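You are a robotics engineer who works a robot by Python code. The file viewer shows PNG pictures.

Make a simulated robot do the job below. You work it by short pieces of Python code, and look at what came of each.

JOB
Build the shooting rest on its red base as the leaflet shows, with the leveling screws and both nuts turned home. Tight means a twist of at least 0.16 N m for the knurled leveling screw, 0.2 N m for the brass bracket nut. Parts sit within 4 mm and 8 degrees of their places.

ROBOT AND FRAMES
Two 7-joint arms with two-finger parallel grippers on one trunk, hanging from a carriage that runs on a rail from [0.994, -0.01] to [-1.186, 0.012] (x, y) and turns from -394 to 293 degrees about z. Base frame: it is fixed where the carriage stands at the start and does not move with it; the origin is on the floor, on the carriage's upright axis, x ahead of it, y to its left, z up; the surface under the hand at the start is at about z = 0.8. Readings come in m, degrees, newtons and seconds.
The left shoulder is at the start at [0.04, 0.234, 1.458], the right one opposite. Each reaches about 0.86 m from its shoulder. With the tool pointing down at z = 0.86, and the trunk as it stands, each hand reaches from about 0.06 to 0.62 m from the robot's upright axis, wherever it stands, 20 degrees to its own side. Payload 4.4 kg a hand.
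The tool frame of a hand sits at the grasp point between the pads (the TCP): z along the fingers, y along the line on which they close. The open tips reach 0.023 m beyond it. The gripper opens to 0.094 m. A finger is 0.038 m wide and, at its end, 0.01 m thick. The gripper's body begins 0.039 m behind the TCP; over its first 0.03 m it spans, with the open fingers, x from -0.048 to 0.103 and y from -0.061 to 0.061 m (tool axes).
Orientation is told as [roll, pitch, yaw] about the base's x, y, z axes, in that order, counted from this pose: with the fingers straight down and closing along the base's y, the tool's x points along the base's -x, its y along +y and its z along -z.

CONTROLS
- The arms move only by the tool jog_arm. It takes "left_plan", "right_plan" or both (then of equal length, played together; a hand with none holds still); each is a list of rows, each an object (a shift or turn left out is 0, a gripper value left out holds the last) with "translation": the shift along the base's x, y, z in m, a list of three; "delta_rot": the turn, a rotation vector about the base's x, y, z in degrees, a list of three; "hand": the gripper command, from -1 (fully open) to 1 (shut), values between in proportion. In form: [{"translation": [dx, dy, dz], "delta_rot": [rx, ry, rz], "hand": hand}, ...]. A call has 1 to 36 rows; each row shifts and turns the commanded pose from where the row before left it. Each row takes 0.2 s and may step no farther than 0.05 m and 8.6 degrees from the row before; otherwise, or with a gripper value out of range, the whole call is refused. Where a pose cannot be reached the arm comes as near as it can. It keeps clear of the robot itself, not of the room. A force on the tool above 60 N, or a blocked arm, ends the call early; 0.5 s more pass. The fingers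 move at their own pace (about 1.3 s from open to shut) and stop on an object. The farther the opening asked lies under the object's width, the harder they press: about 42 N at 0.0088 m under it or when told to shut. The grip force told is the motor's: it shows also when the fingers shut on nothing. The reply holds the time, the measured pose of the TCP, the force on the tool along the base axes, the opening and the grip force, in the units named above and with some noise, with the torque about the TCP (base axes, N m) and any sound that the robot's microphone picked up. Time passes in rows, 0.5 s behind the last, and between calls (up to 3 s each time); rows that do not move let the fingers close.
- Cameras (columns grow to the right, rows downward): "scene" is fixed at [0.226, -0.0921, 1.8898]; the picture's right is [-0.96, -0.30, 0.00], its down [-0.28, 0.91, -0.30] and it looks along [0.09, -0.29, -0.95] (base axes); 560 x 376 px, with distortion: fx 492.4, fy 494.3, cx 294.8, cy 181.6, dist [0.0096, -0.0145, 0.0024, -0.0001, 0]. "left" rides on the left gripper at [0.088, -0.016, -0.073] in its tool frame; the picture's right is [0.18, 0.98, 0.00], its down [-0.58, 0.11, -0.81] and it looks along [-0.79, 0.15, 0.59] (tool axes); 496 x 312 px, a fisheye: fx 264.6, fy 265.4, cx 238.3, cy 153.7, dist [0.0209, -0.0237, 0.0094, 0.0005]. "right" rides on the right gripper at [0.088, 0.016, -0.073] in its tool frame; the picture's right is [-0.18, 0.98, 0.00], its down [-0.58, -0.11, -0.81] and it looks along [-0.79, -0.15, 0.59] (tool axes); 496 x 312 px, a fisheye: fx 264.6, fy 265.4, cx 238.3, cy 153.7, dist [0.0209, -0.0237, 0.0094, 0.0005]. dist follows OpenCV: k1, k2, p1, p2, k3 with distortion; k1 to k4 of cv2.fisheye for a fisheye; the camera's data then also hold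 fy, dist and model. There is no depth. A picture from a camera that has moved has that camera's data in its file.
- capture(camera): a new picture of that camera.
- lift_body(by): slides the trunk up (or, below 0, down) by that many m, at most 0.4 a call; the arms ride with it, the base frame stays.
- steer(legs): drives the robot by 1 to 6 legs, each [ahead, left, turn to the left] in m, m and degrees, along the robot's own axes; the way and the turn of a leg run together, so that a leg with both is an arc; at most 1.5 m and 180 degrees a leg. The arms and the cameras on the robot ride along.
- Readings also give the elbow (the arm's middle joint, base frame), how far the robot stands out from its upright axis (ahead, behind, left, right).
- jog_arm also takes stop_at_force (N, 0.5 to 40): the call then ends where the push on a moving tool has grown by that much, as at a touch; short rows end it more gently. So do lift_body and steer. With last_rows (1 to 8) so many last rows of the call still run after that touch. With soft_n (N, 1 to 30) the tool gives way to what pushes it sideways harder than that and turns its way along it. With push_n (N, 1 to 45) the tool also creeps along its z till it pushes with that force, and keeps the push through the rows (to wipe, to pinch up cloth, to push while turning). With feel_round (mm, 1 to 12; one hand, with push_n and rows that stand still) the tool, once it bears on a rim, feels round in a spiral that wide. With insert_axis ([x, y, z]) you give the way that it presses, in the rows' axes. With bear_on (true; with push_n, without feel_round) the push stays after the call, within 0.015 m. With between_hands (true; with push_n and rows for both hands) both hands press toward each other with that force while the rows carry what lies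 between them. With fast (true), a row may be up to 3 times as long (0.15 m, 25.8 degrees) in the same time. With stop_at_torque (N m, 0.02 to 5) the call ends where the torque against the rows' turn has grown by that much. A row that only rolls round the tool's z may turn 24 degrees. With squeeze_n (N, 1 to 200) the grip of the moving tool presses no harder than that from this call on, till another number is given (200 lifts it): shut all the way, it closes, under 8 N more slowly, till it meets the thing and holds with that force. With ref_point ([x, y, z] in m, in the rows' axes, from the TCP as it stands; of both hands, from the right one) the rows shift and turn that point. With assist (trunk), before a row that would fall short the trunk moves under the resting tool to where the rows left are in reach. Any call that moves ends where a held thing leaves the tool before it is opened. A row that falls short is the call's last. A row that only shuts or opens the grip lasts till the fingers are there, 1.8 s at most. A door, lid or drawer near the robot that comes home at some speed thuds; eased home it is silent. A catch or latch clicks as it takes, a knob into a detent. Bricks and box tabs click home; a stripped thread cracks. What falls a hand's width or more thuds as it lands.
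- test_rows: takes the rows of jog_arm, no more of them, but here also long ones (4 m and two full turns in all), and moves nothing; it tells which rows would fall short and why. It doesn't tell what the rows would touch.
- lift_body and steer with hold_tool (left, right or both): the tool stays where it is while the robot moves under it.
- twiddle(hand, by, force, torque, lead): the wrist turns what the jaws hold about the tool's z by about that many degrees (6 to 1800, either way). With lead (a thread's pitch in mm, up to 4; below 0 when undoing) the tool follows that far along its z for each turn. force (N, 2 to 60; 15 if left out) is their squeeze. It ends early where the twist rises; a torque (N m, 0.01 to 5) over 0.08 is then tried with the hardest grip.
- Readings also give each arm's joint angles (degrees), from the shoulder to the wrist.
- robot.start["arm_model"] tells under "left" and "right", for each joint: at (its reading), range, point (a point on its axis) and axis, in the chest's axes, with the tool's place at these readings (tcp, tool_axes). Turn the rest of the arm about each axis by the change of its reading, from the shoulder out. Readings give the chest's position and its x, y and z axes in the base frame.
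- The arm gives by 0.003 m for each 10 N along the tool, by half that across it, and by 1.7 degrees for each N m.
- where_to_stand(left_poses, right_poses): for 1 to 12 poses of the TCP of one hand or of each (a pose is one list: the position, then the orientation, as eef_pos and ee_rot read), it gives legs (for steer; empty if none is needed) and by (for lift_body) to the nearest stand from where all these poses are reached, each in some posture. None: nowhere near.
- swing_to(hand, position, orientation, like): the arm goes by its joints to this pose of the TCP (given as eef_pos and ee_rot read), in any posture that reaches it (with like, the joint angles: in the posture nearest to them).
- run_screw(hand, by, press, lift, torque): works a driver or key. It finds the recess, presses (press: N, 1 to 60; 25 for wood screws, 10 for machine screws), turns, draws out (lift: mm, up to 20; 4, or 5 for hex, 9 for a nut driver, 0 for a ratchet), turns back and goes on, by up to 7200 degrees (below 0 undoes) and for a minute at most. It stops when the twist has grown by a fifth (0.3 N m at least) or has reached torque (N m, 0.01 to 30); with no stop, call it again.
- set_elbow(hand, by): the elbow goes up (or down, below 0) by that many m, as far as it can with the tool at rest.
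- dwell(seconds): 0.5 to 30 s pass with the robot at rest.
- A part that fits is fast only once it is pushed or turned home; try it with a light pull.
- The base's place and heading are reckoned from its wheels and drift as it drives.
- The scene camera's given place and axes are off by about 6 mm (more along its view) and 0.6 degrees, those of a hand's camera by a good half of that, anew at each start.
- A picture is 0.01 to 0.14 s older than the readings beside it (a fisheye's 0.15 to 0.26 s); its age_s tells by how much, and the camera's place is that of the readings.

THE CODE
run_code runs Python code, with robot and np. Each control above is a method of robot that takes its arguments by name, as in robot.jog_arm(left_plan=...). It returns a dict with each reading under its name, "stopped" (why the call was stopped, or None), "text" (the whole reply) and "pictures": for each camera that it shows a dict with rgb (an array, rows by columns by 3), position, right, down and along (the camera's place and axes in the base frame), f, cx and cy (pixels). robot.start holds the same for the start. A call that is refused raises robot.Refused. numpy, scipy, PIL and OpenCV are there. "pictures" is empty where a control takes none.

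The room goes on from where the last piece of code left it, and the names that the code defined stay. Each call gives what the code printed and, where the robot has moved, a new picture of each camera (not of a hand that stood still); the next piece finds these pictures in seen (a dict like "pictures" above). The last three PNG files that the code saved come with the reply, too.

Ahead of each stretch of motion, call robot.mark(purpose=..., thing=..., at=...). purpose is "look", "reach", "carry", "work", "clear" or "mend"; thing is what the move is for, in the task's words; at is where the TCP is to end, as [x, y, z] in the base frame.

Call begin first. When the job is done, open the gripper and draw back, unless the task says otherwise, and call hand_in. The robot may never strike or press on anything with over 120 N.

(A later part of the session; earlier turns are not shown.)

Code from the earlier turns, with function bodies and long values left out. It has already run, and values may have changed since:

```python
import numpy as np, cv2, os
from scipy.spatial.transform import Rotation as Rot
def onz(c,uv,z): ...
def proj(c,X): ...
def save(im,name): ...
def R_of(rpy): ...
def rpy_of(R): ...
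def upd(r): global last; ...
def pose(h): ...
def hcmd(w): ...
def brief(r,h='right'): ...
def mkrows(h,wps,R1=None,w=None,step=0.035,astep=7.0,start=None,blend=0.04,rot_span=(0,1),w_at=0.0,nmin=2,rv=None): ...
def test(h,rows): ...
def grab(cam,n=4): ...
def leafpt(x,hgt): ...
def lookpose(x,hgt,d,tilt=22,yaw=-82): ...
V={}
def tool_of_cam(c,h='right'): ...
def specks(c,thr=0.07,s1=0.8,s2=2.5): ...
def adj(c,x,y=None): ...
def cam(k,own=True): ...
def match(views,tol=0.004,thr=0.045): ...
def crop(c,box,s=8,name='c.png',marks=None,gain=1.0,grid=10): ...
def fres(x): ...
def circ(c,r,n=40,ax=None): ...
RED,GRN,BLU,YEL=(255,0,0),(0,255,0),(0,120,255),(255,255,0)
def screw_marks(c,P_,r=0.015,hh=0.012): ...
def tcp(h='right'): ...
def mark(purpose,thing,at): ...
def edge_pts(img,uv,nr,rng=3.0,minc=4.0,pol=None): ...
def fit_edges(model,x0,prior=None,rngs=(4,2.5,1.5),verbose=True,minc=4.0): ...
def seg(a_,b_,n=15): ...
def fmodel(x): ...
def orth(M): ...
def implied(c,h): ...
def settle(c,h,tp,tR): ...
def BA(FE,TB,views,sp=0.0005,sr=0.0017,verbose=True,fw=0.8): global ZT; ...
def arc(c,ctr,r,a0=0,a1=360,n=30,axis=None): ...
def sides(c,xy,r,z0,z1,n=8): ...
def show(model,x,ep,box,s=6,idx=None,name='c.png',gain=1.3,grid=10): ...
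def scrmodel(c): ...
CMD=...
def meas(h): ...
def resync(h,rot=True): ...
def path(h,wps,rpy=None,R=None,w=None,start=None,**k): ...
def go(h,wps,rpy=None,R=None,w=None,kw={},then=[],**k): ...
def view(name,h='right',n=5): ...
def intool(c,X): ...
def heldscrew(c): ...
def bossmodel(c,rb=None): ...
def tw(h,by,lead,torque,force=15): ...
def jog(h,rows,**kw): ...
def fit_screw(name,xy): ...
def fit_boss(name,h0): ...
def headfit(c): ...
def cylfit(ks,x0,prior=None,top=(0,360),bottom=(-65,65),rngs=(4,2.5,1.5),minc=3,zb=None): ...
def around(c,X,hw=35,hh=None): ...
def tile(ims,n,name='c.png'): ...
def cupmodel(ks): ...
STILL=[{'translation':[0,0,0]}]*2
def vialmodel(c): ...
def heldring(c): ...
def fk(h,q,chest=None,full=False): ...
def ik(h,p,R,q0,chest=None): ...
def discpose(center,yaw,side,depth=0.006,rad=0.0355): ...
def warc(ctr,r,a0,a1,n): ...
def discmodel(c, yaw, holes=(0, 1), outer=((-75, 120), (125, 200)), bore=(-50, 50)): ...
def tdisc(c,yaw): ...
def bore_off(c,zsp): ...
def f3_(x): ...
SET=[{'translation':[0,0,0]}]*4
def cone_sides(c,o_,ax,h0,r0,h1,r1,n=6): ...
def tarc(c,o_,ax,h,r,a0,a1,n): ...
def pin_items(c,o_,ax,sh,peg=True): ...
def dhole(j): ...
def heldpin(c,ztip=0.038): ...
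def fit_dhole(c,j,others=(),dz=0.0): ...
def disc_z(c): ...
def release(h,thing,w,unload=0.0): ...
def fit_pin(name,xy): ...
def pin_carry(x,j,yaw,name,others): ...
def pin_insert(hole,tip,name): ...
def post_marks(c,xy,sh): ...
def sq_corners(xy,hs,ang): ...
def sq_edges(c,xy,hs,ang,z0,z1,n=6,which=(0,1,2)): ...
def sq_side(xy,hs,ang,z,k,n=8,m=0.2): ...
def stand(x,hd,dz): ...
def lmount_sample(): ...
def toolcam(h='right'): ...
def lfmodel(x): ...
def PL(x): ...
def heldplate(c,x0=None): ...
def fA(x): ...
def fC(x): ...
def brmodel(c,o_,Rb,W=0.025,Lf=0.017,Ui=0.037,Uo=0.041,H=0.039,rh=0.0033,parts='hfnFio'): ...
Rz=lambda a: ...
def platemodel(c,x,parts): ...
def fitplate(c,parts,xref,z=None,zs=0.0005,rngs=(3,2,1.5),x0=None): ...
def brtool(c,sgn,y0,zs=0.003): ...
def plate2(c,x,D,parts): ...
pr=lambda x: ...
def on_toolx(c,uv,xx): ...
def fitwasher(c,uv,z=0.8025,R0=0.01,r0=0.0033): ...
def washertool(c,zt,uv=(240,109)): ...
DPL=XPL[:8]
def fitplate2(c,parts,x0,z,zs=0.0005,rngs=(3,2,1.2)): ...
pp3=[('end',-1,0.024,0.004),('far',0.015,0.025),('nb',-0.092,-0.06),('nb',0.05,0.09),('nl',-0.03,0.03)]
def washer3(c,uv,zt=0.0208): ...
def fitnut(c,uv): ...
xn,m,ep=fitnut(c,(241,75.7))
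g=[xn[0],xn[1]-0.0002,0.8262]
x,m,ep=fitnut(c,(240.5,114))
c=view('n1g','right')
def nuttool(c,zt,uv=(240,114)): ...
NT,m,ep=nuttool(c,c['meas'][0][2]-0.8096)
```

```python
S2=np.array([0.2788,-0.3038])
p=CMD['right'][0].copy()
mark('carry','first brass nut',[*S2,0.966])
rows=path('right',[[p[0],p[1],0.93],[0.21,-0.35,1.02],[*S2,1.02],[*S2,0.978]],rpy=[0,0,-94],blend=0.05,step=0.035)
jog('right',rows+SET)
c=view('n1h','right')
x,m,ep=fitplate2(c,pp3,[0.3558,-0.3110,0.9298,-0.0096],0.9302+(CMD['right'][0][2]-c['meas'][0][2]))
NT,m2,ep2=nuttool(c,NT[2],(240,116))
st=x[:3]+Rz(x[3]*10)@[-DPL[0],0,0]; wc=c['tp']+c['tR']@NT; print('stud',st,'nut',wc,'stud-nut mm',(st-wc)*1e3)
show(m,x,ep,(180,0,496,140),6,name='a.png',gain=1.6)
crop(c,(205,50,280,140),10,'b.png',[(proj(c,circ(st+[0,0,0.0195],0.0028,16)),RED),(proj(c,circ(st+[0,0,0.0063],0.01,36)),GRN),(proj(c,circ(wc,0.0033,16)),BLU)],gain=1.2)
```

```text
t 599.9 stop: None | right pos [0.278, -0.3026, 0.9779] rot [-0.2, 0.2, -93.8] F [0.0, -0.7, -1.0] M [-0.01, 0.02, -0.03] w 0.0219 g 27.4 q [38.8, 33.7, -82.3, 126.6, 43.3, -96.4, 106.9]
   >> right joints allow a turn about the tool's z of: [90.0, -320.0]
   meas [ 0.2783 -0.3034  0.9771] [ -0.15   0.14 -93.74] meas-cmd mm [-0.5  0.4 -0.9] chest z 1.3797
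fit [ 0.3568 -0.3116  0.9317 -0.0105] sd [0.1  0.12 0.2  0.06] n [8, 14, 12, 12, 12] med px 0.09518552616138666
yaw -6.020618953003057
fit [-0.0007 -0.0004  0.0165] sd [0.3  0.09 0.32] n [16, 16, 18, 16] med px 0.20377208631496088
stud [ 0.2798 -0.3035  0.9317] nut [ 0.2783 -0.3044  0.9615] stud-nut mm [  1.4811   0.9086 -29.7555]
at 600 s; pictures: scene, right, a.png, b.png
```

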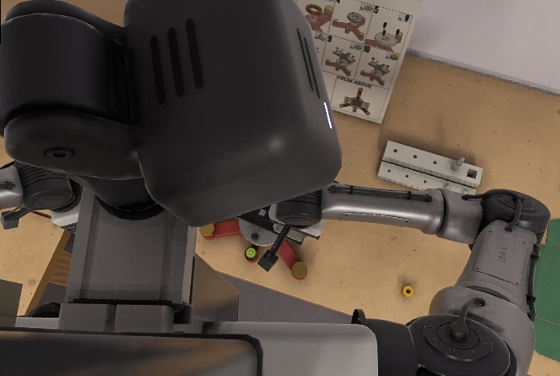

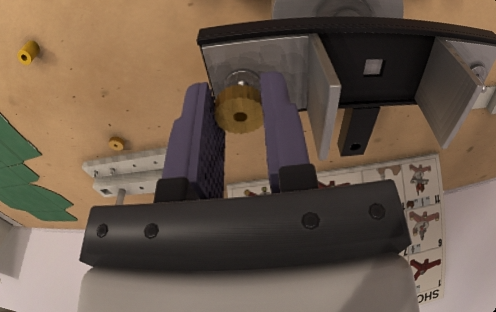

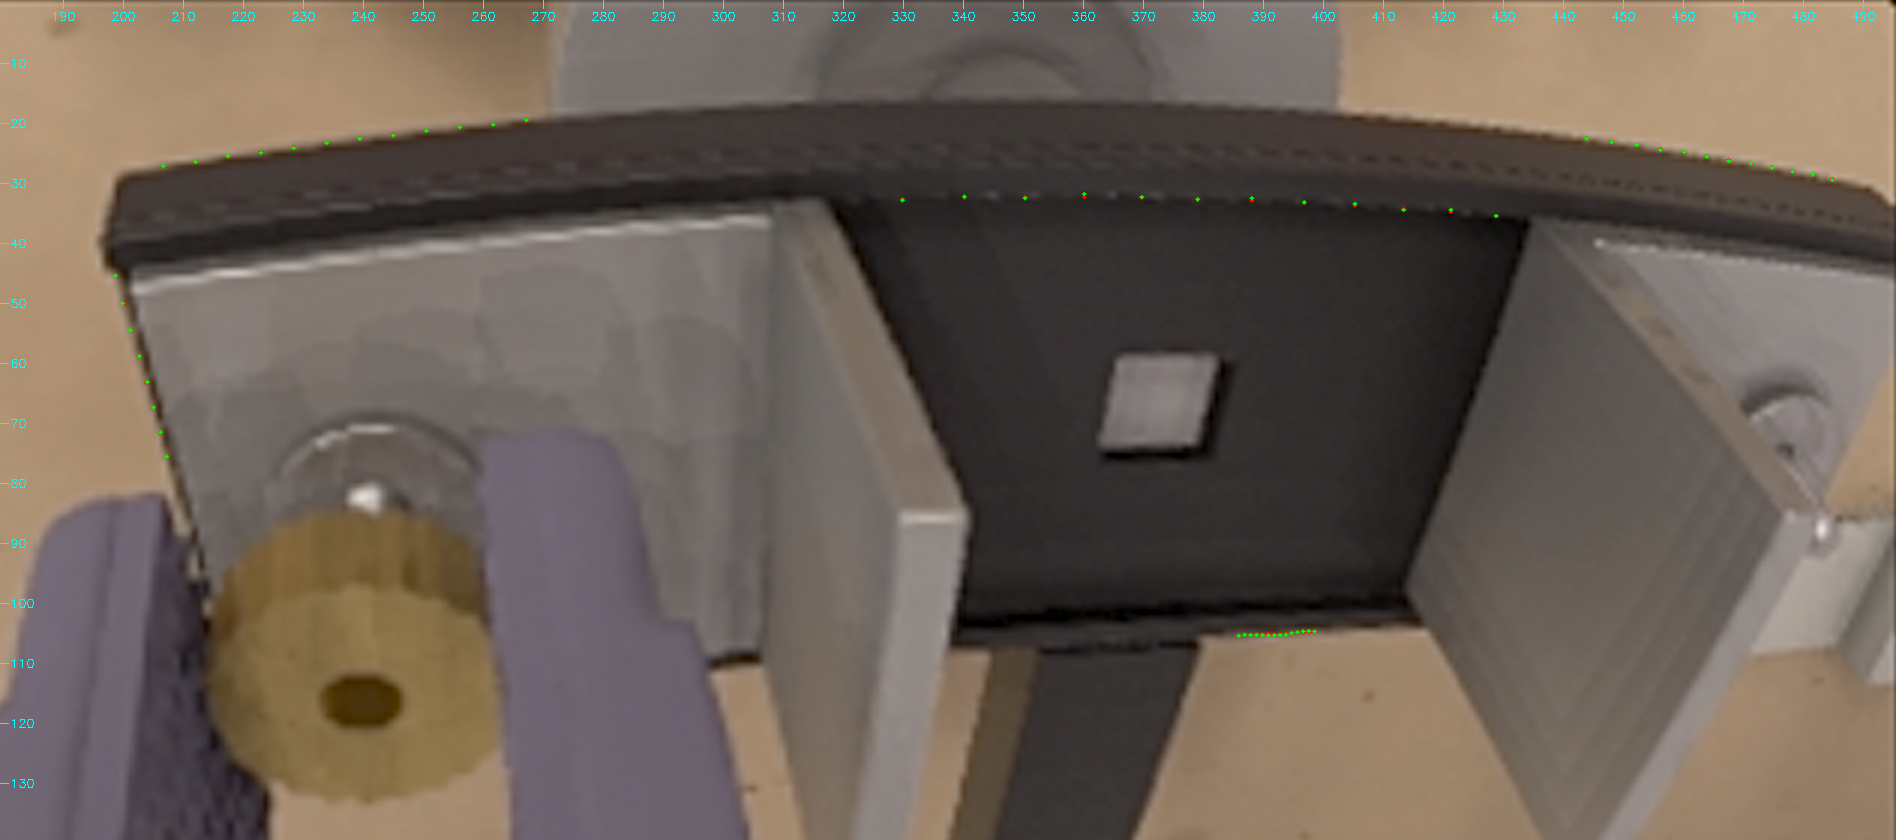

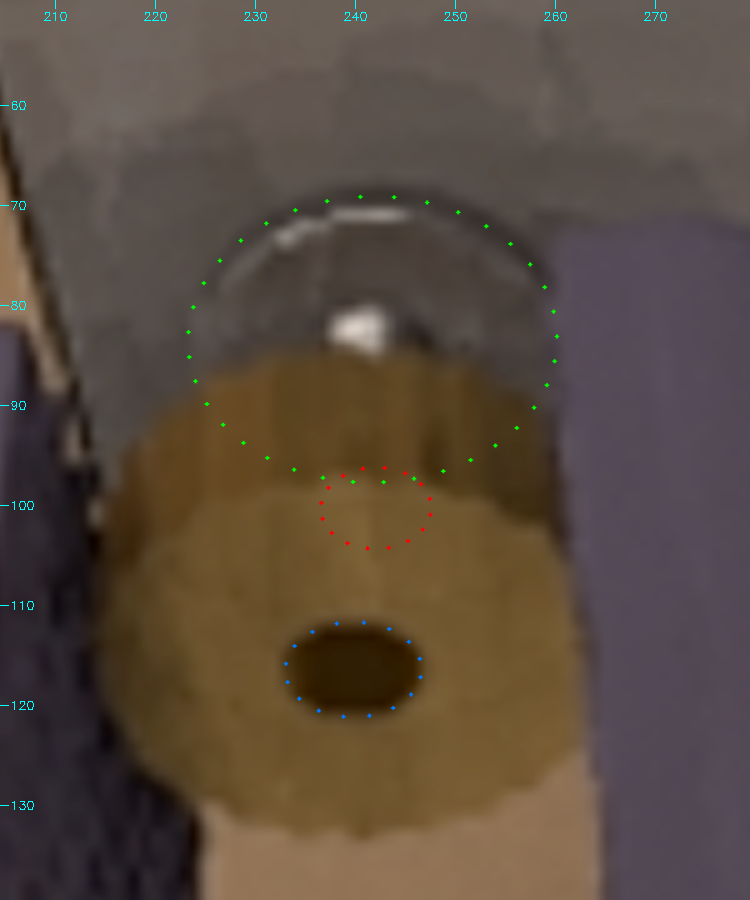

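```python
def nuttool4(c,zt,uv=(240,116)):
    img=c['rgb']; p=intool(c,onz(c,uv,(c['tp']+c['tR']@np.array([0,0,zt]))[2]))
    def m(x):
        o_=c['tp']+c['tR']@np.array(x[:3]); ax=c['tR']@np.array([np.sin(x[3]*10),0,-np.cos(x[3]*10)])
        return [(img,c,*tarc(c,o_,ax,0,0.0125,-45,45,16)),(img,c,*tarc(c,o_,ax,0,0.0125,140,220,16)),(img,c,*tarc(c,o_,ax,0,0.0032,0,360,18)),(img,c,*tarc(c,o_,ax,-0.0093,0.0125,-45,45,16))]
    x,ep=fit_edges(m,[p[0],p[1],zt,0],lambda x:[(x[2]-zt)/0.0002],rngs=(2,1.2),minc=2.5); print('tilt',np.degrees(x[3]*10)); return x,m,ep
nuttool4(cam('n1g'),0.016); nuttool4(c,0.016)
rows=[{'translation':[0.0014,0.0003,0]}]+[{'translation':[0,0,-0.002]}]*9
r=jog('right',rows,stop_at_force=4)
c=view('n1i','right')
x,m,ep=fitplate2(c,pp3,[0.3568,-0.3116,0.9305,-0.0105],0.9302+(CMD['right'][0][2]-c['meas'][0][2]))
NT4,m2,ep2=nuttool4(c,0.016)
st=x[:3]+Rz(x[3]*10)@[-DPL[0],0,0]; wc=c['tp']+c['tR']@NT4[:3]; print('stud',st,'nut',wc,'stud-nut mm',(st-wc)*1e3)
crop(c,(205,50,280,140),10,'b.png',[(proj(c,circ(st+[0,0,0.0195],0.0028,16)),RED),(proj(c,circ(st+[0,0,0.0063],0.01,36)),GRN),(proj(c,circ(wc,0.0033,16)),BLU)],gain=1.2)
```

```text
fit [-0.0003 -0.0003  0.0161 -0.0005] sd [0.21 0.08 0.22 0.58] n [16, 16, 18, 16] med px 0.18810302114896424
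tilt -0.2991955516385385
fit [-0.0003 -0.0003  0.0161 -0.001 ] sd [0.22 0.09 0.22 0.67] n [16, 16, 18, 16] med px 0.2017551020951538
tilt -0.5567844005515592
t 601.4 stop: stopped in row 5 (right hand): the force on the tool changed by as much as was asked; the commanded pose now lies on the row's line, as far along as the tool got | right pos [0.2789, -0.3041, 0.9742] rot [-0.2, 0.2, -93.8] F [0.1, 0.6, 0.1] M [-0.03, -0.02, 0.01] w 0.0219 g 27.4 q [38.5, 33.5, -82.4, 126.1, 42.9, -96.1, 106.7]
   >> right joints allow a turn about the tool's z of: [90.0, -320.0]
   meas [ 0.2793 -0.3042  0.9735] [ -0.14   0.18 -93.69] meas-cmd mm [-0.9 -0.7  0. ] chest z 1.3796
fit [ 0.3568 -0.3115  0.9308 -0.0121] sd [0.1  0.13 0.24 0.06] n [8, 14, 12, 12, 12] med px 0.1020925272722639
yaw -6.9531095731367465
fit [-0.0003 -0.0003  0.0161 -0.0011] sd [0.22 0.08 0.23 0.61] n [16, 16, 18, 16] med px 0.19200288307662194
tilt -0.6353699210769584
stud [ 0.28   -0.3021  0.9308] nut [ 0.2798 -0.3037  0.9574] stud-nut mm [  0.1607   1.6505 -26.5959]
at 601 s; pictures: scene, right, b.png
```

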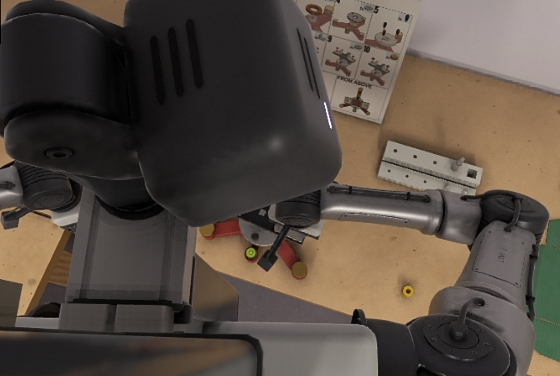

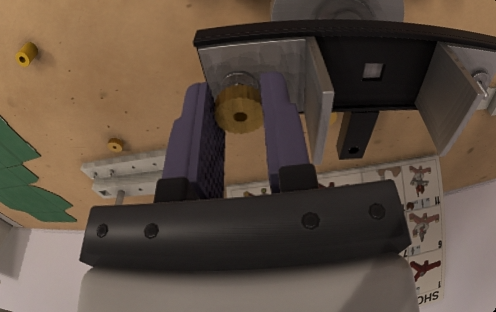

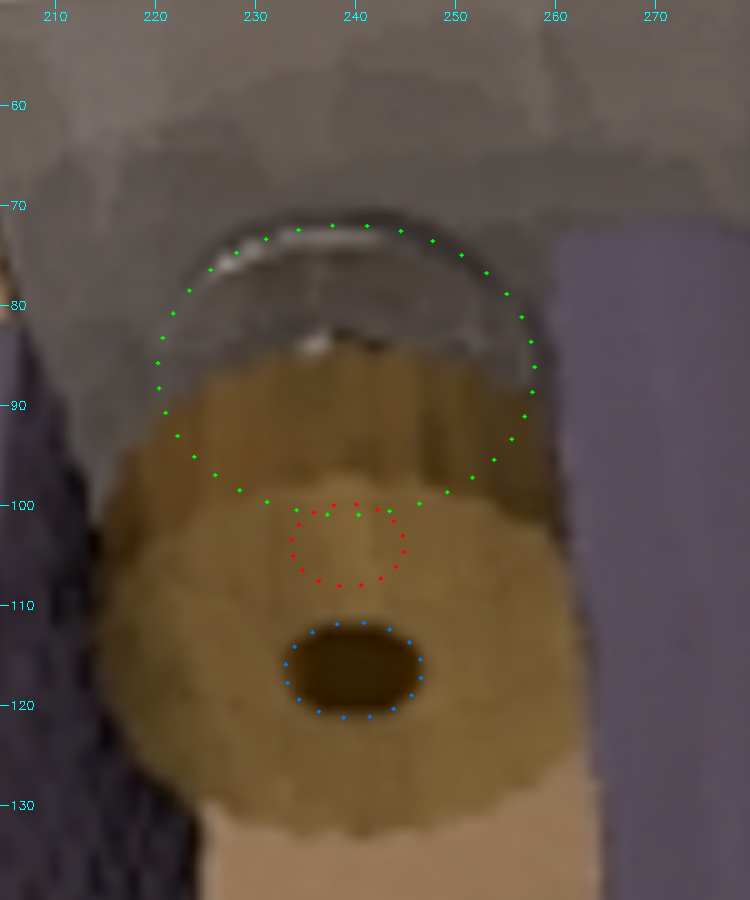

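```python
for k,uv,pz in [('w2h',(239,104.3),pp3),('w2i',(239,104.3),pp3),('w2j',(239,104.3),[('end',-1,0.024,0.012),('far',0.018,0.028),('nb',-0.092,-0.065),('nb',0.05,0.08),('nl',-0.03,0.03)])]:
    c=cam(k); x,m,ep=fitplate2(c,pz,[0.3558,-0.3110,0.9298,-0.0096],0.9302+(c['tp'][2]-c['meas'][0][2]),zs=0.002)
    st=x[:3]+Rz(x[3]*10)@[-DPL[0],0,0]; wc=c['tp']+c['tR']@np.array([0.0032,-0.0001,0.0208]); dm=c['meas'][0]-c['tp']
    print(k,'stud(meas frame)',st+dm,'centre',x[:3]+dm,'stud-washer mm',(st-wc)*1e3)
for k in ['n1h','n1i']:
    c=cam(k); x,m,ep=fitplate2(c,pp3,[0.3568,-0.3116,0.9305,-0.0105],0.9302+(c['tp'][2]-c['meas'][0][2]),zs=0.002)
    st=x[:3]+Rz(x[3]*10)@[-DPL[0],0,0]; wc=c['tp']+c['tR']@NT4[:3]; dm=c['meas'][0]-c['tp']
    print(k,'stud(meas frame)',st+dm,'centre',x[:3]+dm,'stud-nut mm',(st-wc)*1e3)
show(m,x,ep,(180,0,496,140),6,name='a.png',gain=1.6)
```

```text
fit [ 0.3558 -0.3108  0.9294 -0.0095] sd [0.1  0.12 0.2  0.06] n [8, 14, 12, 12, 12] med px 0.10167484092239996
yaw -5.450667747660671
w2h stud(meas frame) [ 0.2785 -0.3045  0.9308] centre [ 0.3556 -0.3119  0.9308] stud-washer mm [ -0.9117  -2.1549 -27.839 ]
fit [ 0.3559 -0.3114  0.9299 -0.0097] sd [0.1  0.11 0.19 0.06] n [8, 14, 12, 12, 12] med px 0.09281035110063444
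yaw -5.541144350207689
w2i stud(meas frame) [ 0.2787 -0.3035  0.9305] centre [ 0.3557 -0.311   0.9305] stud-washer mm [  0.0006  -0.4892 -23.3399]
fit [ 0.3572 -0.3108  0.9317 -0.012 ] sd [0.09 0.11 0.17 0.06] n [8, 14, 12, 11, 12] med px 0.10257638158623444
yaw -6.891113341428006
w2j stud(meas frame) [ 0.2798 -0.3023  0.9317] centre [ 0.3567 -0.3115  0.9317] stud-washer mm [ 1.5853  2.1011 -4.2894]
fit [ 0.3568 -0.3116  0.9318 -0.0105] sd [0.1  0.11 0.2  0.06] n [8, 14, 12, 12, 12] med px 0.09660904801608891
yaw -6.0214462449514485
n1h stud(meas frame) [ 0.2793 -0.3031  0.9309] centre [ 0.3563 -0.3112  0.9309] stud-nut mm [  1.3966   0.5677 -30.1402]
fit [ 0.3568 -0.3114  0.9308 -0.0121] sd [0.1  0.13 0.24 0.06] n [8, 14, 12, 12, 12] med px 0.10087445018070754
yaw -6.952705558973317
n1i stud(meas frame) [ 0.2791 -0.3027  0.9308] centre [ 0.3559 -0.3121  0.9308] stud-nut mm [  0.1751   1.6729 -26.5509]
at 601 s; pictures: a.png
```

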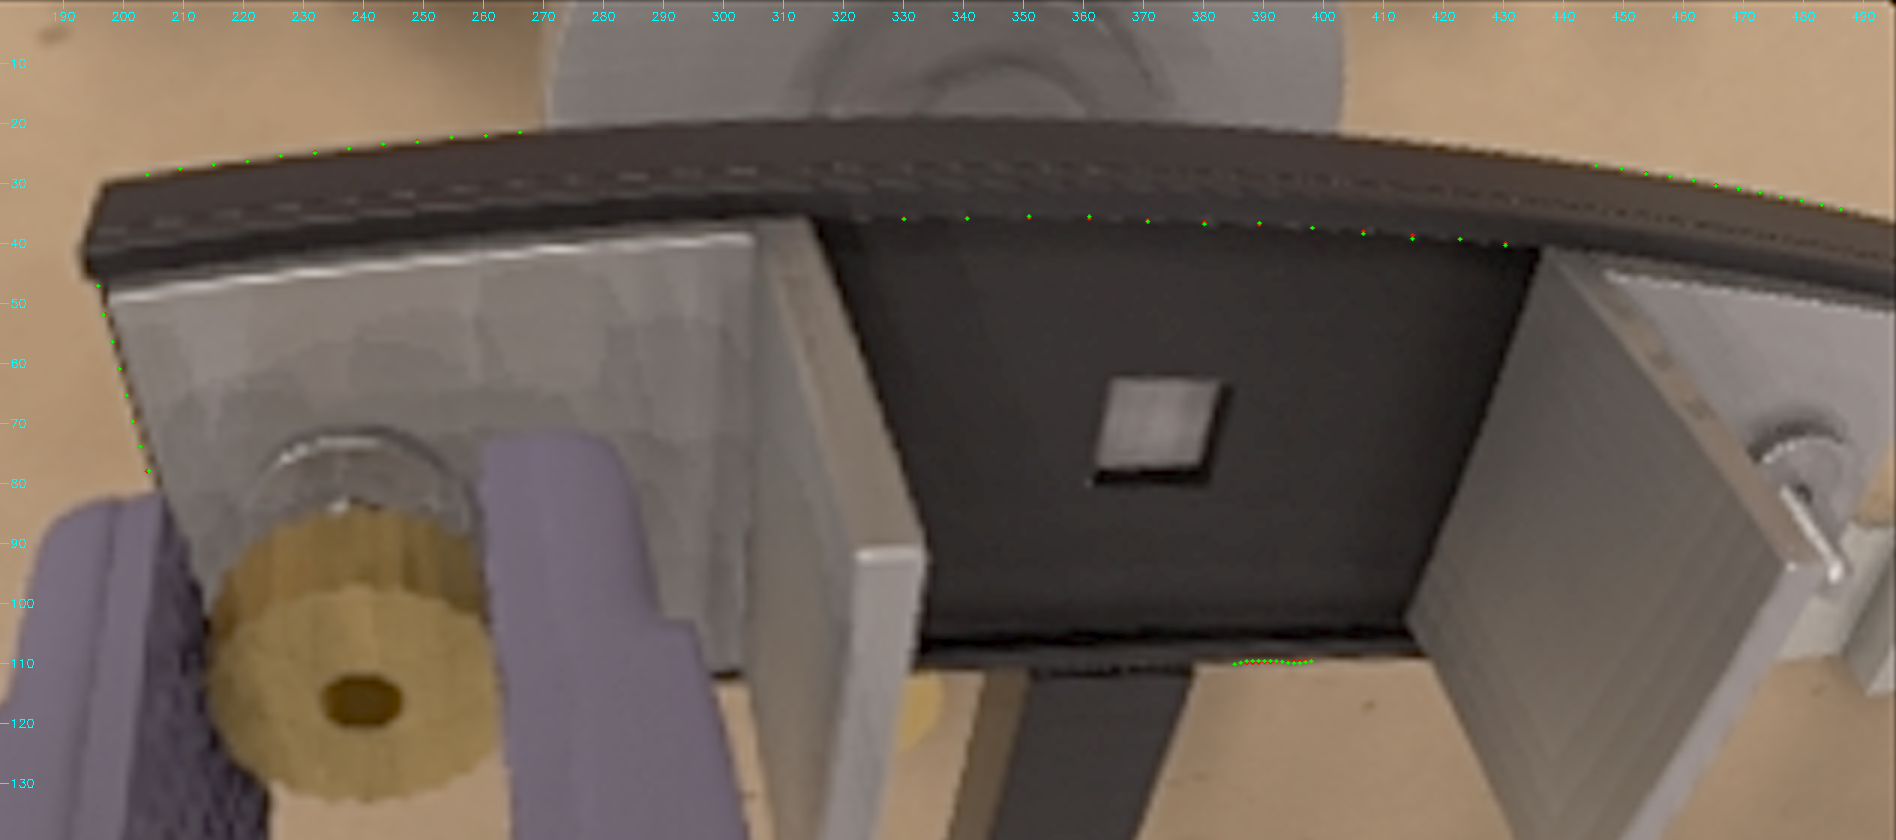

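```python
def plate3(c,x,parts,D=None):
    D=DPL if D is None else D
    o_=np.array(x[:3]); Rr=Rz(x[3]*10)@Rot.from_euler('y',x[4]*10).as_matrix(); s,rs,hs,hL,hw,hl,tb,wi=D; img=c['rgb']
    Q=lambda u,v,z:o_+Rr@np.array([u,v,z]); out=[]
    for p in parts:
        k=p[0]
        if k=='end': out.append((img,c,*seg(Q(p[1]*hL,p[2],0),Q(p[1]*hL,p[3],0),8)))
        if k=='far': out.append((img,c,*seg(Q(p[1],-hw,hl),Q(p[2],-hw,hl),10)))
        if k=='nb': out.append((img,c,*seg(Q(p[1],hw,-tb),Q(p[2],hw,-tb),12)))
        if k=='nl': out.append((img,c,*seg(Q(p[1],wi,hl),Q(p[2],wi,hl),12)))
    return out
def fitplate3(c,parts,x0,yaw=-5.7,ys=0.25):
    z=0.9305+(c['tp'][2]-c['meas'][0][2]); m=lambda x:plate3(c,x,parts)
    x,ep=fit_edges(m,x0,lambda x:[(x[2]-z)/0.0005,(np.degrees(x[3]*10)-yaw)/ys],rngs=(3,2,1.2),minc=2.5); print('  yaw',np.degrees(x[3]*10).round(2),'pitch',np.degrees(x[4]*10).round(2)); return x,m,ep
PQ=lambda x,u,v,z:np.array(x[:3])+Rz(x[3]*10)@Rot.from_euler('y',x[4]*10).as_matrix()@np.array([u,v,z])
pp4=[('end',-1,0.022,0.012),('far',0.018,0.028),('far',-0.06,-0.045),('nb',-0.092,-0.065),('nb',0.05,0.08),('nl',-0.03,0.03)]
for k,T in [('w2i',[0.0032,-0.0001,0.0208]),('w2j',[0.0032,-0.0001,0.0208]),('n1h',NT4[:3]),('n1i',NT4[:3])]:
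    c=cam(k); x,m,ep=fitplate3(c,[q for q in pp4 if q[:2]!=('far',-0.06)],[0.3568,-0.3113,0.9305,-0.0100,0])
    st=PQ(x,-DPL[0],0,0.0195 if k[0]=='n' else 0.0063); wc=c['tp']+c['tR']@np.array(T)
    print(k,'stud-part mm',(st-wc)*1e3)
```

```text
fit [ 0.356  -0.3113  0.93   -0.0099  0.0006] sd [0.22 0.13 0.27 0.4  0.85] n [8, 10, 12, 12, 12] med px 0.09508822837248852
  yaw -5.68 pitch 0.33
w2i stud-part mm [  0.1857  -0.26   -16.4546]
fit [ 0.3562 -0.3111  0.9308 -0.0101 -0.0037] sd [0.27 0.15 0.28 0.44 0.84] n [8, 10, 12, 10, 12] med px 0.099753082503809
  yaw -5.77 pitch -2.12
w2j stud-part mm [ 0.1706  0.2577 -1.7457]
fit [ 0.3565 -0.3117  0.9315 -0.0099 -0.0014] sd [0.22 0.14 0.28 0.4  0.85] n [8, 10, 12, 12, 12] med px 0.09770008840424402
  yaw -5.65 pitch -0.8
n1h stud-part mm [  0.7868   0.0277 -11.9416]
fit [ 0.3558 -0.3117  0.9301 -0.0102 -0.004 ] sd [0.35 0.17 0.37 0.57 1.18] n [8, 10, 12, 12, 12] med px 0.10896757687772175
  yaw -5.83 pitch -2.31
n1i stud-part mm [ -1.7253   0.0058 -10.9671]
at 601 s; pictures: none, as the robot has not moved
```

```python
mark('carry','first brass nut',[0.278,-0.3038,0.966])
rows=[{'translation':[-0.0005,0,-0.0006]},{'translation':[-0.0005,0,-0.0003]},{'translation':[-0.0005,0,0]},{'translation':[-0.0004,0,0]}]+STILL
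r=jog('right',rows)
c=view('n1j','right')
pp5=[q for q in pp4 if q[:2]!=('far',-0.06)]
x,m,ep=fitplate3(c,pp5,[0.3568,-0.3113,0.9305,-0.0100,-0.002])
NT4,m2,ep2=nuttool4(c,0.016)
st=PQ(x,-DPL[0],0,0.0195); wc=c['tp']+c['tR']@NT4[:3]; print('stud top-nut top mm',(st-wc)*1e3)
tile([crop(cam(k),(205,50,280,140),10,None,gain=1.2) for k in ['n1i','n1j']],2,'b.png')
```

```text
t 602.6 stop: None | right pos [0.2782, -0.3026, 0.9746] rot [-0.1, 0.1, -93.8] F [0.2, -0.8, 3.1] M [0.01, -0.04, 0.0] w 0.0219 g 27.8 q [38.4, 33.7, -82.4, 126.2, 42.7, -96.1, 106.7]
   >> right joints allow a turn about the tool's z of: [90.0, -320.0]
   meas [ 0.2784 -0.3039  0.9741] [ -0.1    0.06 -93.72] meas-cmd mm [ 0.1 -0.4  1.5] chest z 1.3797
fit [ 0.3546 -0.3119  0.9292 -0.0099 -0.0048] sd [0.24 0.14 0.29 0.4  0.83] n [8, 10, 12, 12, 12] med px 0.09301305381693471
  yaw -5.69 pitch -2.77
fit [-0.0003 -0.0003  0.0161 -0.0009] sd [0.23 0.08 0.24 0.65] n [16, 16, 18, 16] med px 0.20314342255668483
tilt -0.5027025824751101
stud top-nut top mm [ -1.2057  -0.4249 -11.6077]
at 603 s; pictures: scene, b.png
```

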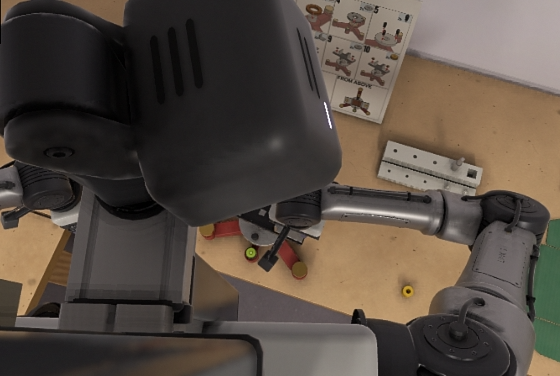

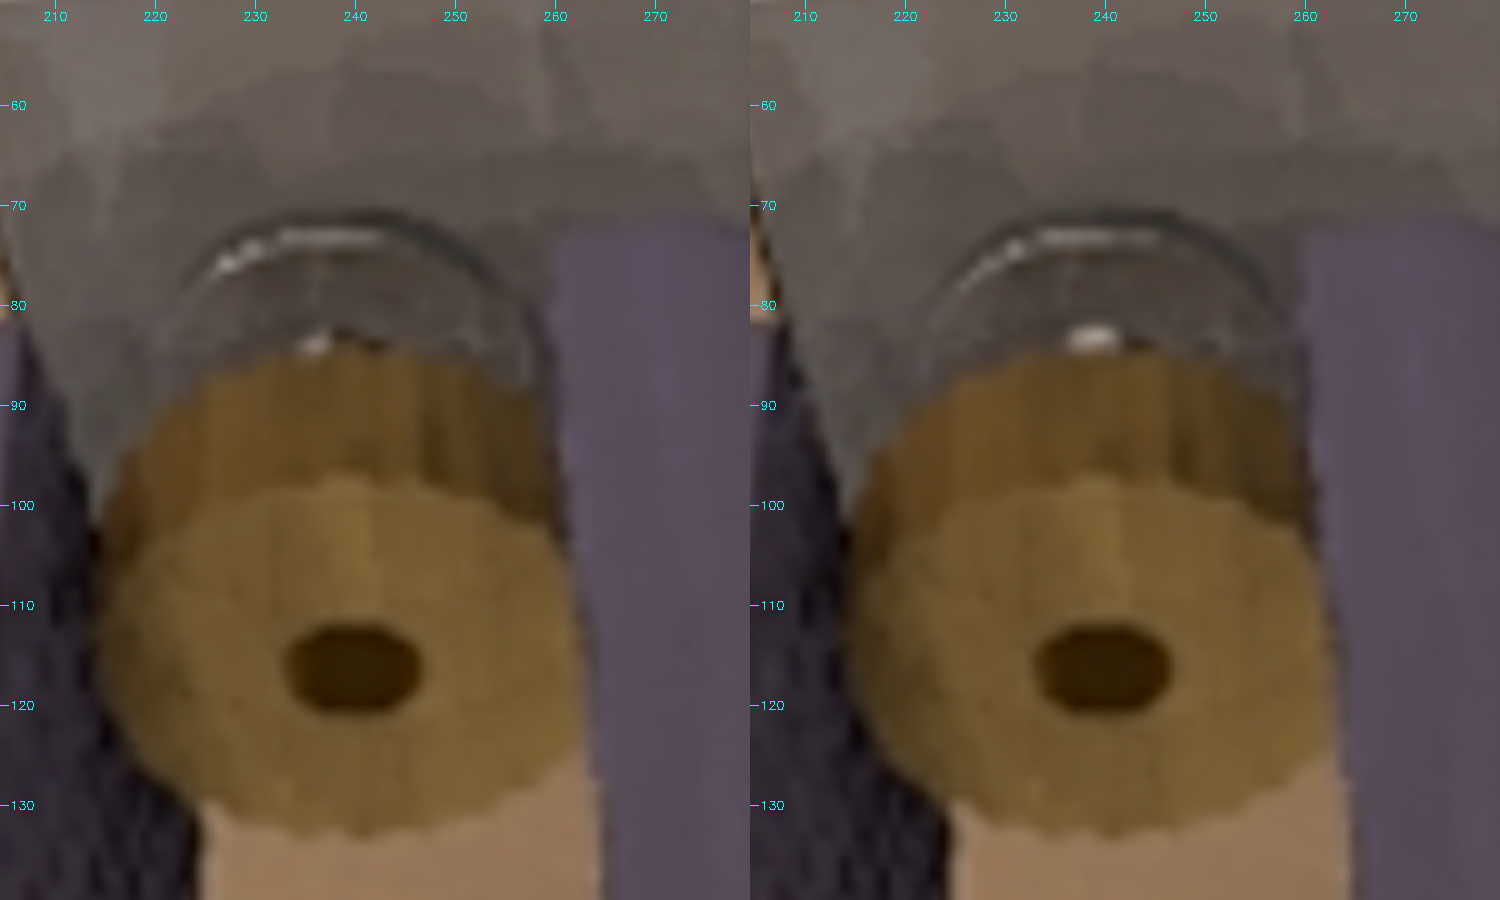

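```python
for k,v in V.items():
    if 'meas' in v: print(k,v['hand'][0],v['meas'][0].round(4),round(rpy_of(v['meas'][1])[2],1),v['w'])
print(robot.start['arm_model']['right'] if isinstance(robot.start['arm_model']['right'],str) else [ (j.get('range')) for j in robot.start['arm_model']['right'].get('joints',[])] )
```

```text
b2 r [ 0.1521 -0.241   0.856 ] -20.2 0.0301
b3 r [ 0.255  -0.2373  0.8921] -20.2 0.0301
b4 r [ 0.2558 -0.239   0.8636] -20.2 0.03
b5 r [ 0.2554 -0.2383  0.8609] -20.8 0.0465
b6 r [ 0.255  -0.2384  0.8595] 40.9 0.0476
c1 r [ 0.1113 -0.3398  0.8873] 9.9 0.0537
c2 r [ 0.469  -0.2614  0.8947] -0.1 0.0306
c3 r [ 0.4714 -0.2627  0.8639] 0.0 0.0306
c4 r [ 0.4705 -0.263   0.8605] -170.9 0.0479
c5 r [ 0.4708 -0.2623  0.8596] -111.9 0.0482
d1 r [ 0.216  -0.5788  0.8869] -85.2 0.0543
d2 r [ 0.3424 -0.436   0.8945] -39.9 0.0299
d3 r [ 0.3437 -0.4376  0.8633] -40.1 0.0299
d4 r [ 0.342  -0.4371  0.8567] -32.7 0.0473
e1 r [ 0.1599 -0.315   0.8618] -96.1 0.0434
e2 r [ 0.1594 -0.3142  0.8324] -96.0 0.0223
e3 r [ 0.3641 -0.2407  0.8698] -96.0 0.0223
e4 r [ 0.3639 -0.2401  0.8562] -96.1 0.0223
e5 r [ 0.3645 -0.2404  0.8562] -96.0 0.0223
f1 r [ 0.0774 -0.7172  0.8646] -96.1 0.0803
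f2 r [ 0.0773 -0.7119  0.8248] -96.0 0.0565
f3 r [ 0.3534 -0.314   0.9246] -96.1 0.0565
f4 r [ 0.357  -0.3111  0.8708] -96.1 0.0565
g1 r [-0.0981 -0.3942  0.8672] -160.1 0.0525
g2 r [-0.0993 -0.3975  0.833 ] -160.0 0.0369
g3 r [-0.0993 -0.3971  0.8448] -160.2 0.0369
g4 r [ 0.3391 -0.2819  0.9034] -155.5 0.0369
g5 r [ 0.3374 -0.2815  0.8969] -154.6 0.0369
g6 r [ 0.3377 -0.282   0.897 ] -154.7 0.0369
g7 r [ 0.3377 -0.2848  0.8982] -154.6 0.0369
g8 r [ 0.339  -0.284   0.8964] -154.4 0.0369
g9 r [ 0.3387 -0.2838  0.8964] -154.3 0.0369
g10 r [ 0.3388 -0.2827  0.8943] -154.5 0.0369
g11 r [ 0.3374 -0.2834  0.9231] -154.9 0.0481
g12 r [ 0.3367 -0.2835  0.9238] -154.9 0.0481
h1 r [ 0.179  -0.4061  0.867 ] -70.2 0.0339
h2 r [ 0.3917 -0.3382  0.9141] -60.4 0.0132
h3 r [ 0.3912 -0.3389  0.8974] -60.5 0.0132
h4 r [ 0.3921 -0.3389  0.8965] -60.4 0.0132
i1 r [-0.0043 -0.3131  0.8686] -10.6 0.0343
i2 r [ 0.3173 -0.3301  0.9133] -20.3 0.0134
i3 r [ 0.3169 -0.331   0.8955] -20.3 0.0134
j1 r [-0.0471 -0.3096  0.8698] -20.3 0.0344
j2 r [ 0.3619 -0.2692  0.9133] -50.6 0.0136
j3 r [ 0.3612 -0.2693  0.8958] -50.5 0.0136
k1 r [-0.0854 -0.5834  0.9356] -44.3 0.0344
k2 r [-0.0854 -0.5799  0.9101] -47.4 0.0119
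k3 r [ 0.3549 -0.3123  0.9863] -6.5 0.0119
k4 r [ 0.3552 -0.3125  0.9332] -6.4 0.0119
m0 l [ 0.3402 -0.4495  0.9982] -73.9 0.094
m0r r [ 0.0867 -0.4306  0.9556] -80.3 0.0356
m1 l [ 0.6003 -0.505   0.8838] -152.2 0.0798
m2 l [ 0.6011 -0.5048  0.8459] -152.8 0.0576
m3 l [ 0.3213 -0.3061  0.9842] 173.8 0.0576
m4 l [ 0.3232 -0.3082  0.9466] 173.6 0.0576
m5 l [ 0.3227 -0.3079  0.9458] 173.7 0.0576
pl_rel l [ 0.3246 -0.3079  0.9447] 174.0 0.0749
b1a l [ 0.758  -0.3673  0.8962] -88.5 0.0298
b1g l [ 0.7569 -0.37    0.8343] -88.5 0.0043
b1h l [ 0.3157 -0.3073  1.0289] -95.9 0.0043
b1i l [ 0.3181 -0.3073  0.9863] -95.9 0.0043
b1j l [ 0.3162 -0.3079  0.9647] -95.9 0.0043
b2a l [ 0.5937 -0.3576  0.8968] -44.8 0.0303
b2g l [ 0.589  -0.3553  0.8365] -45.3 0.004
b2h l [ 0.3938 -0.3141  0.992 ] -96.0 0.004
b2j l [ 0.3945 -0.3133  0.9671] -96.0 0.004
bag0 l [ 0.6758 -0.2121  0.9693] -146.8 0.0748
w1a r [ 0.2983 -0.5509  0.8528] -84.7 0.0335
w1g r [ 0.2914 -0.5489  0.8231] -85.2 0.0177
w1h r [ 0.433  -0.3208  0.9912] -91.9 0.0177
w1i r [ 0.4335 -0.3193  0.975 ] -91.8 0.0177
w1j r [ 0.4346 -0.3202  0.9571] -91.9 0.0177
w2a r [-0.0413 -0.6408  0.8533] -19.9 0.0334
w2g r [-0.039  -0.6414  0.8224] -20.0 0.0188
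w2h r [ 0.2793 -0.3055  0.9794] -93.9 0.0176
w2i r [ 0.2785 -0.3062  0.9746] -93.9 0.0176
w2j r [ 0.2781 -0.3076  0.9568] -93.9 0.0176
n1a r [ 0.0914 -0.4395  0.8615] -90.0 0.038
n1b r [ 0.0925 -0.4444  0.8241] -90.0 0.0339
n1g r [ 0.0901 -0.4417  0.826 ] -90.0 0.0219
n1h r [ 0.2783 -0.3034  0.9771] -93.7 0.0219
n1i r [ 0.2793 -0.3042  0.9735] -93.7 0.0219
n1j r [ 0.2784 -0.3039  0.9741] -93.7 0.0219
[]
at 603 s; pictures: none, as the robot has not moved
```

```python
r=jog('right',[{'translation':[0,0,0]}]*6,push_n=4,feel_round=2)
c=view('n1k','right')
x,m,ep=fitplate3(c,pp5,[0.3558,-0.3113,0.9305,-0.0100,-0.003])
NT4,m2,ep2=nuttool4(c,0.016)
st=PQ(x,-DPL[0],0,0.0195); wc=c['tp']+c['tR']@NT4[:3]; print('stud top-nut top mm',(st-wc)*1e3)
tile([crop(cam(k),(205,50,280,140),10,None,gain=1.2) for k in ['n1j','n1k']],2,'b.png')
```

```text
t 607.5 stop: stopped in row 6 (right hand): it sank and bears again, or is held from two sides; the commanded pose is now the measured one | right pos [0.2784, -0.3054, 0.9661] rot [0.5, 0.0, -93.9] F [0.3, 0.6, 0.8] M [-0.03, -0.03, -0.06] w 0.0219 g 27.7 q [37.7, 34.1, -82.2, 125.3, 41.9, -94.6, 105.9]
   >> right joints allow a turn about the tool's z of: [100.0, -320.0] | the right tool went since the first touch: [-0.0013, -0.003, -0.0071]
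   meas [ 0.2781 -0.3066  0.9666] [  0.44   0.   -93.91] meas-cmd mm [0. 0. 0.] chest z 1.3796
fit [ 0.356  -0.3118  0.9308 -0.0098 -0.0014] sd [0.28 0.15 0.3  0.52 1.04] n [8, 10, 12, 12, 12] med px 0.09777823997966158
  yaw -5.59 pitch -0.79
fit [-0.0003 -0.0004  0.016  -0.0006] sd [0.19 0.09 0.19 0.68] n [16, 16, 18, 16] med px 0.2037601756031946
tilt -0.36596341824403117
stud top-nut top mm [ 0.8221  2.5746 -1.3998]
at 607 s; pictures: scene, right, b.png
```

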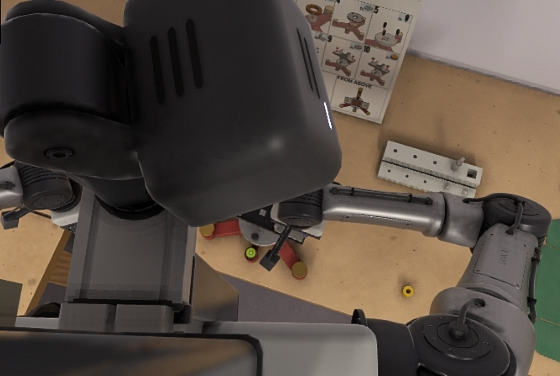

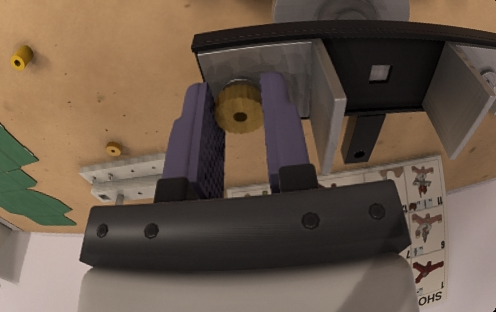

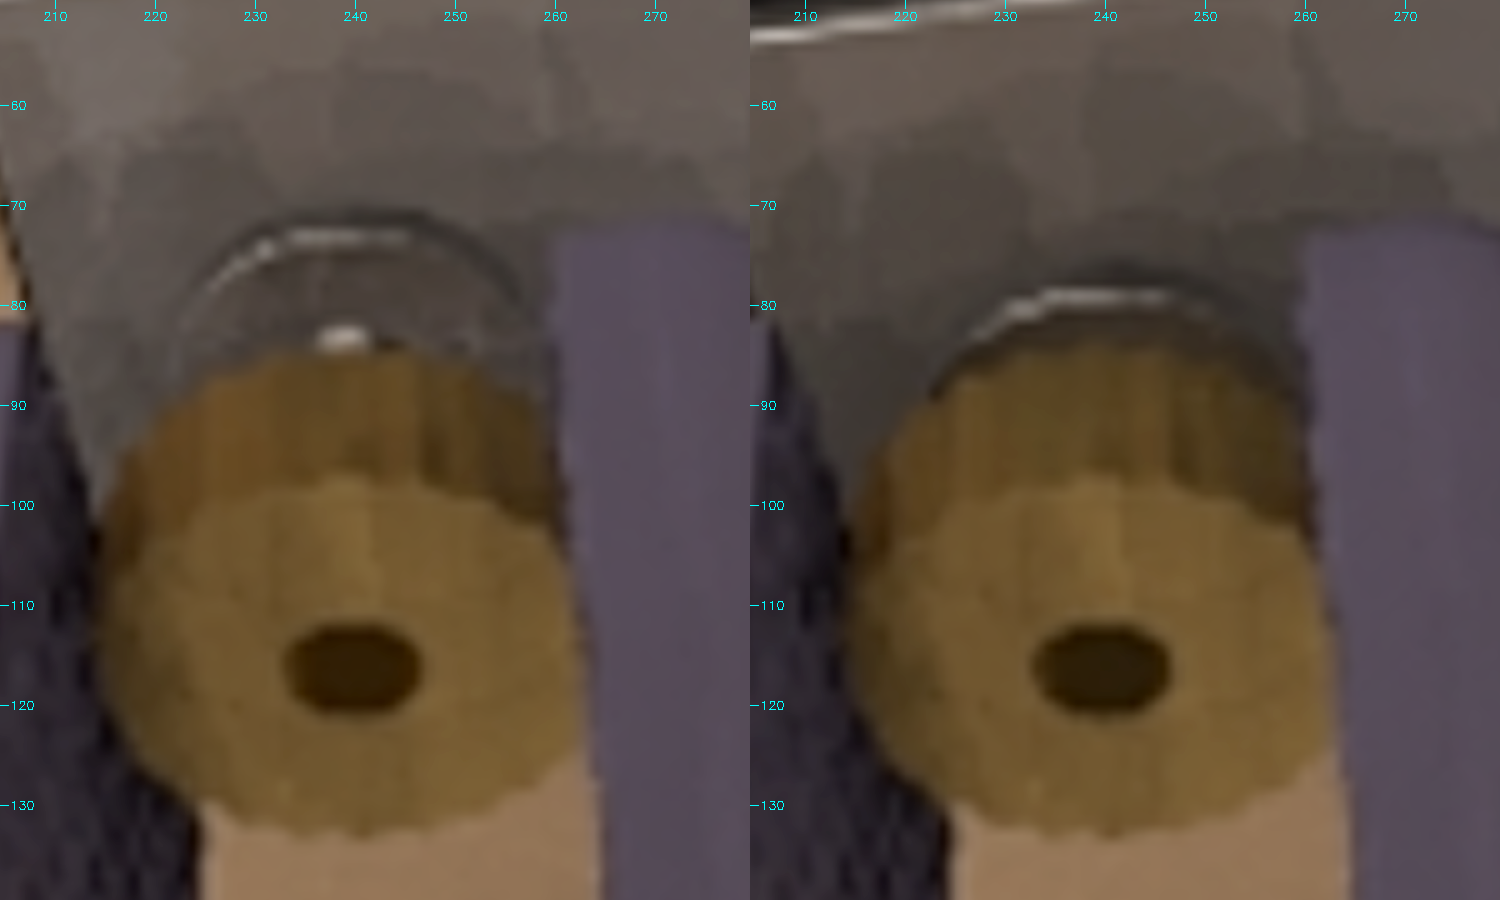

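```python
tile([crop(cam(k),(180,0,496,180),5,None,gain=1.7) for k in ['n1h','n1k']],1,'b.png')
```

```text
at 607 s; pictures: b.png
```

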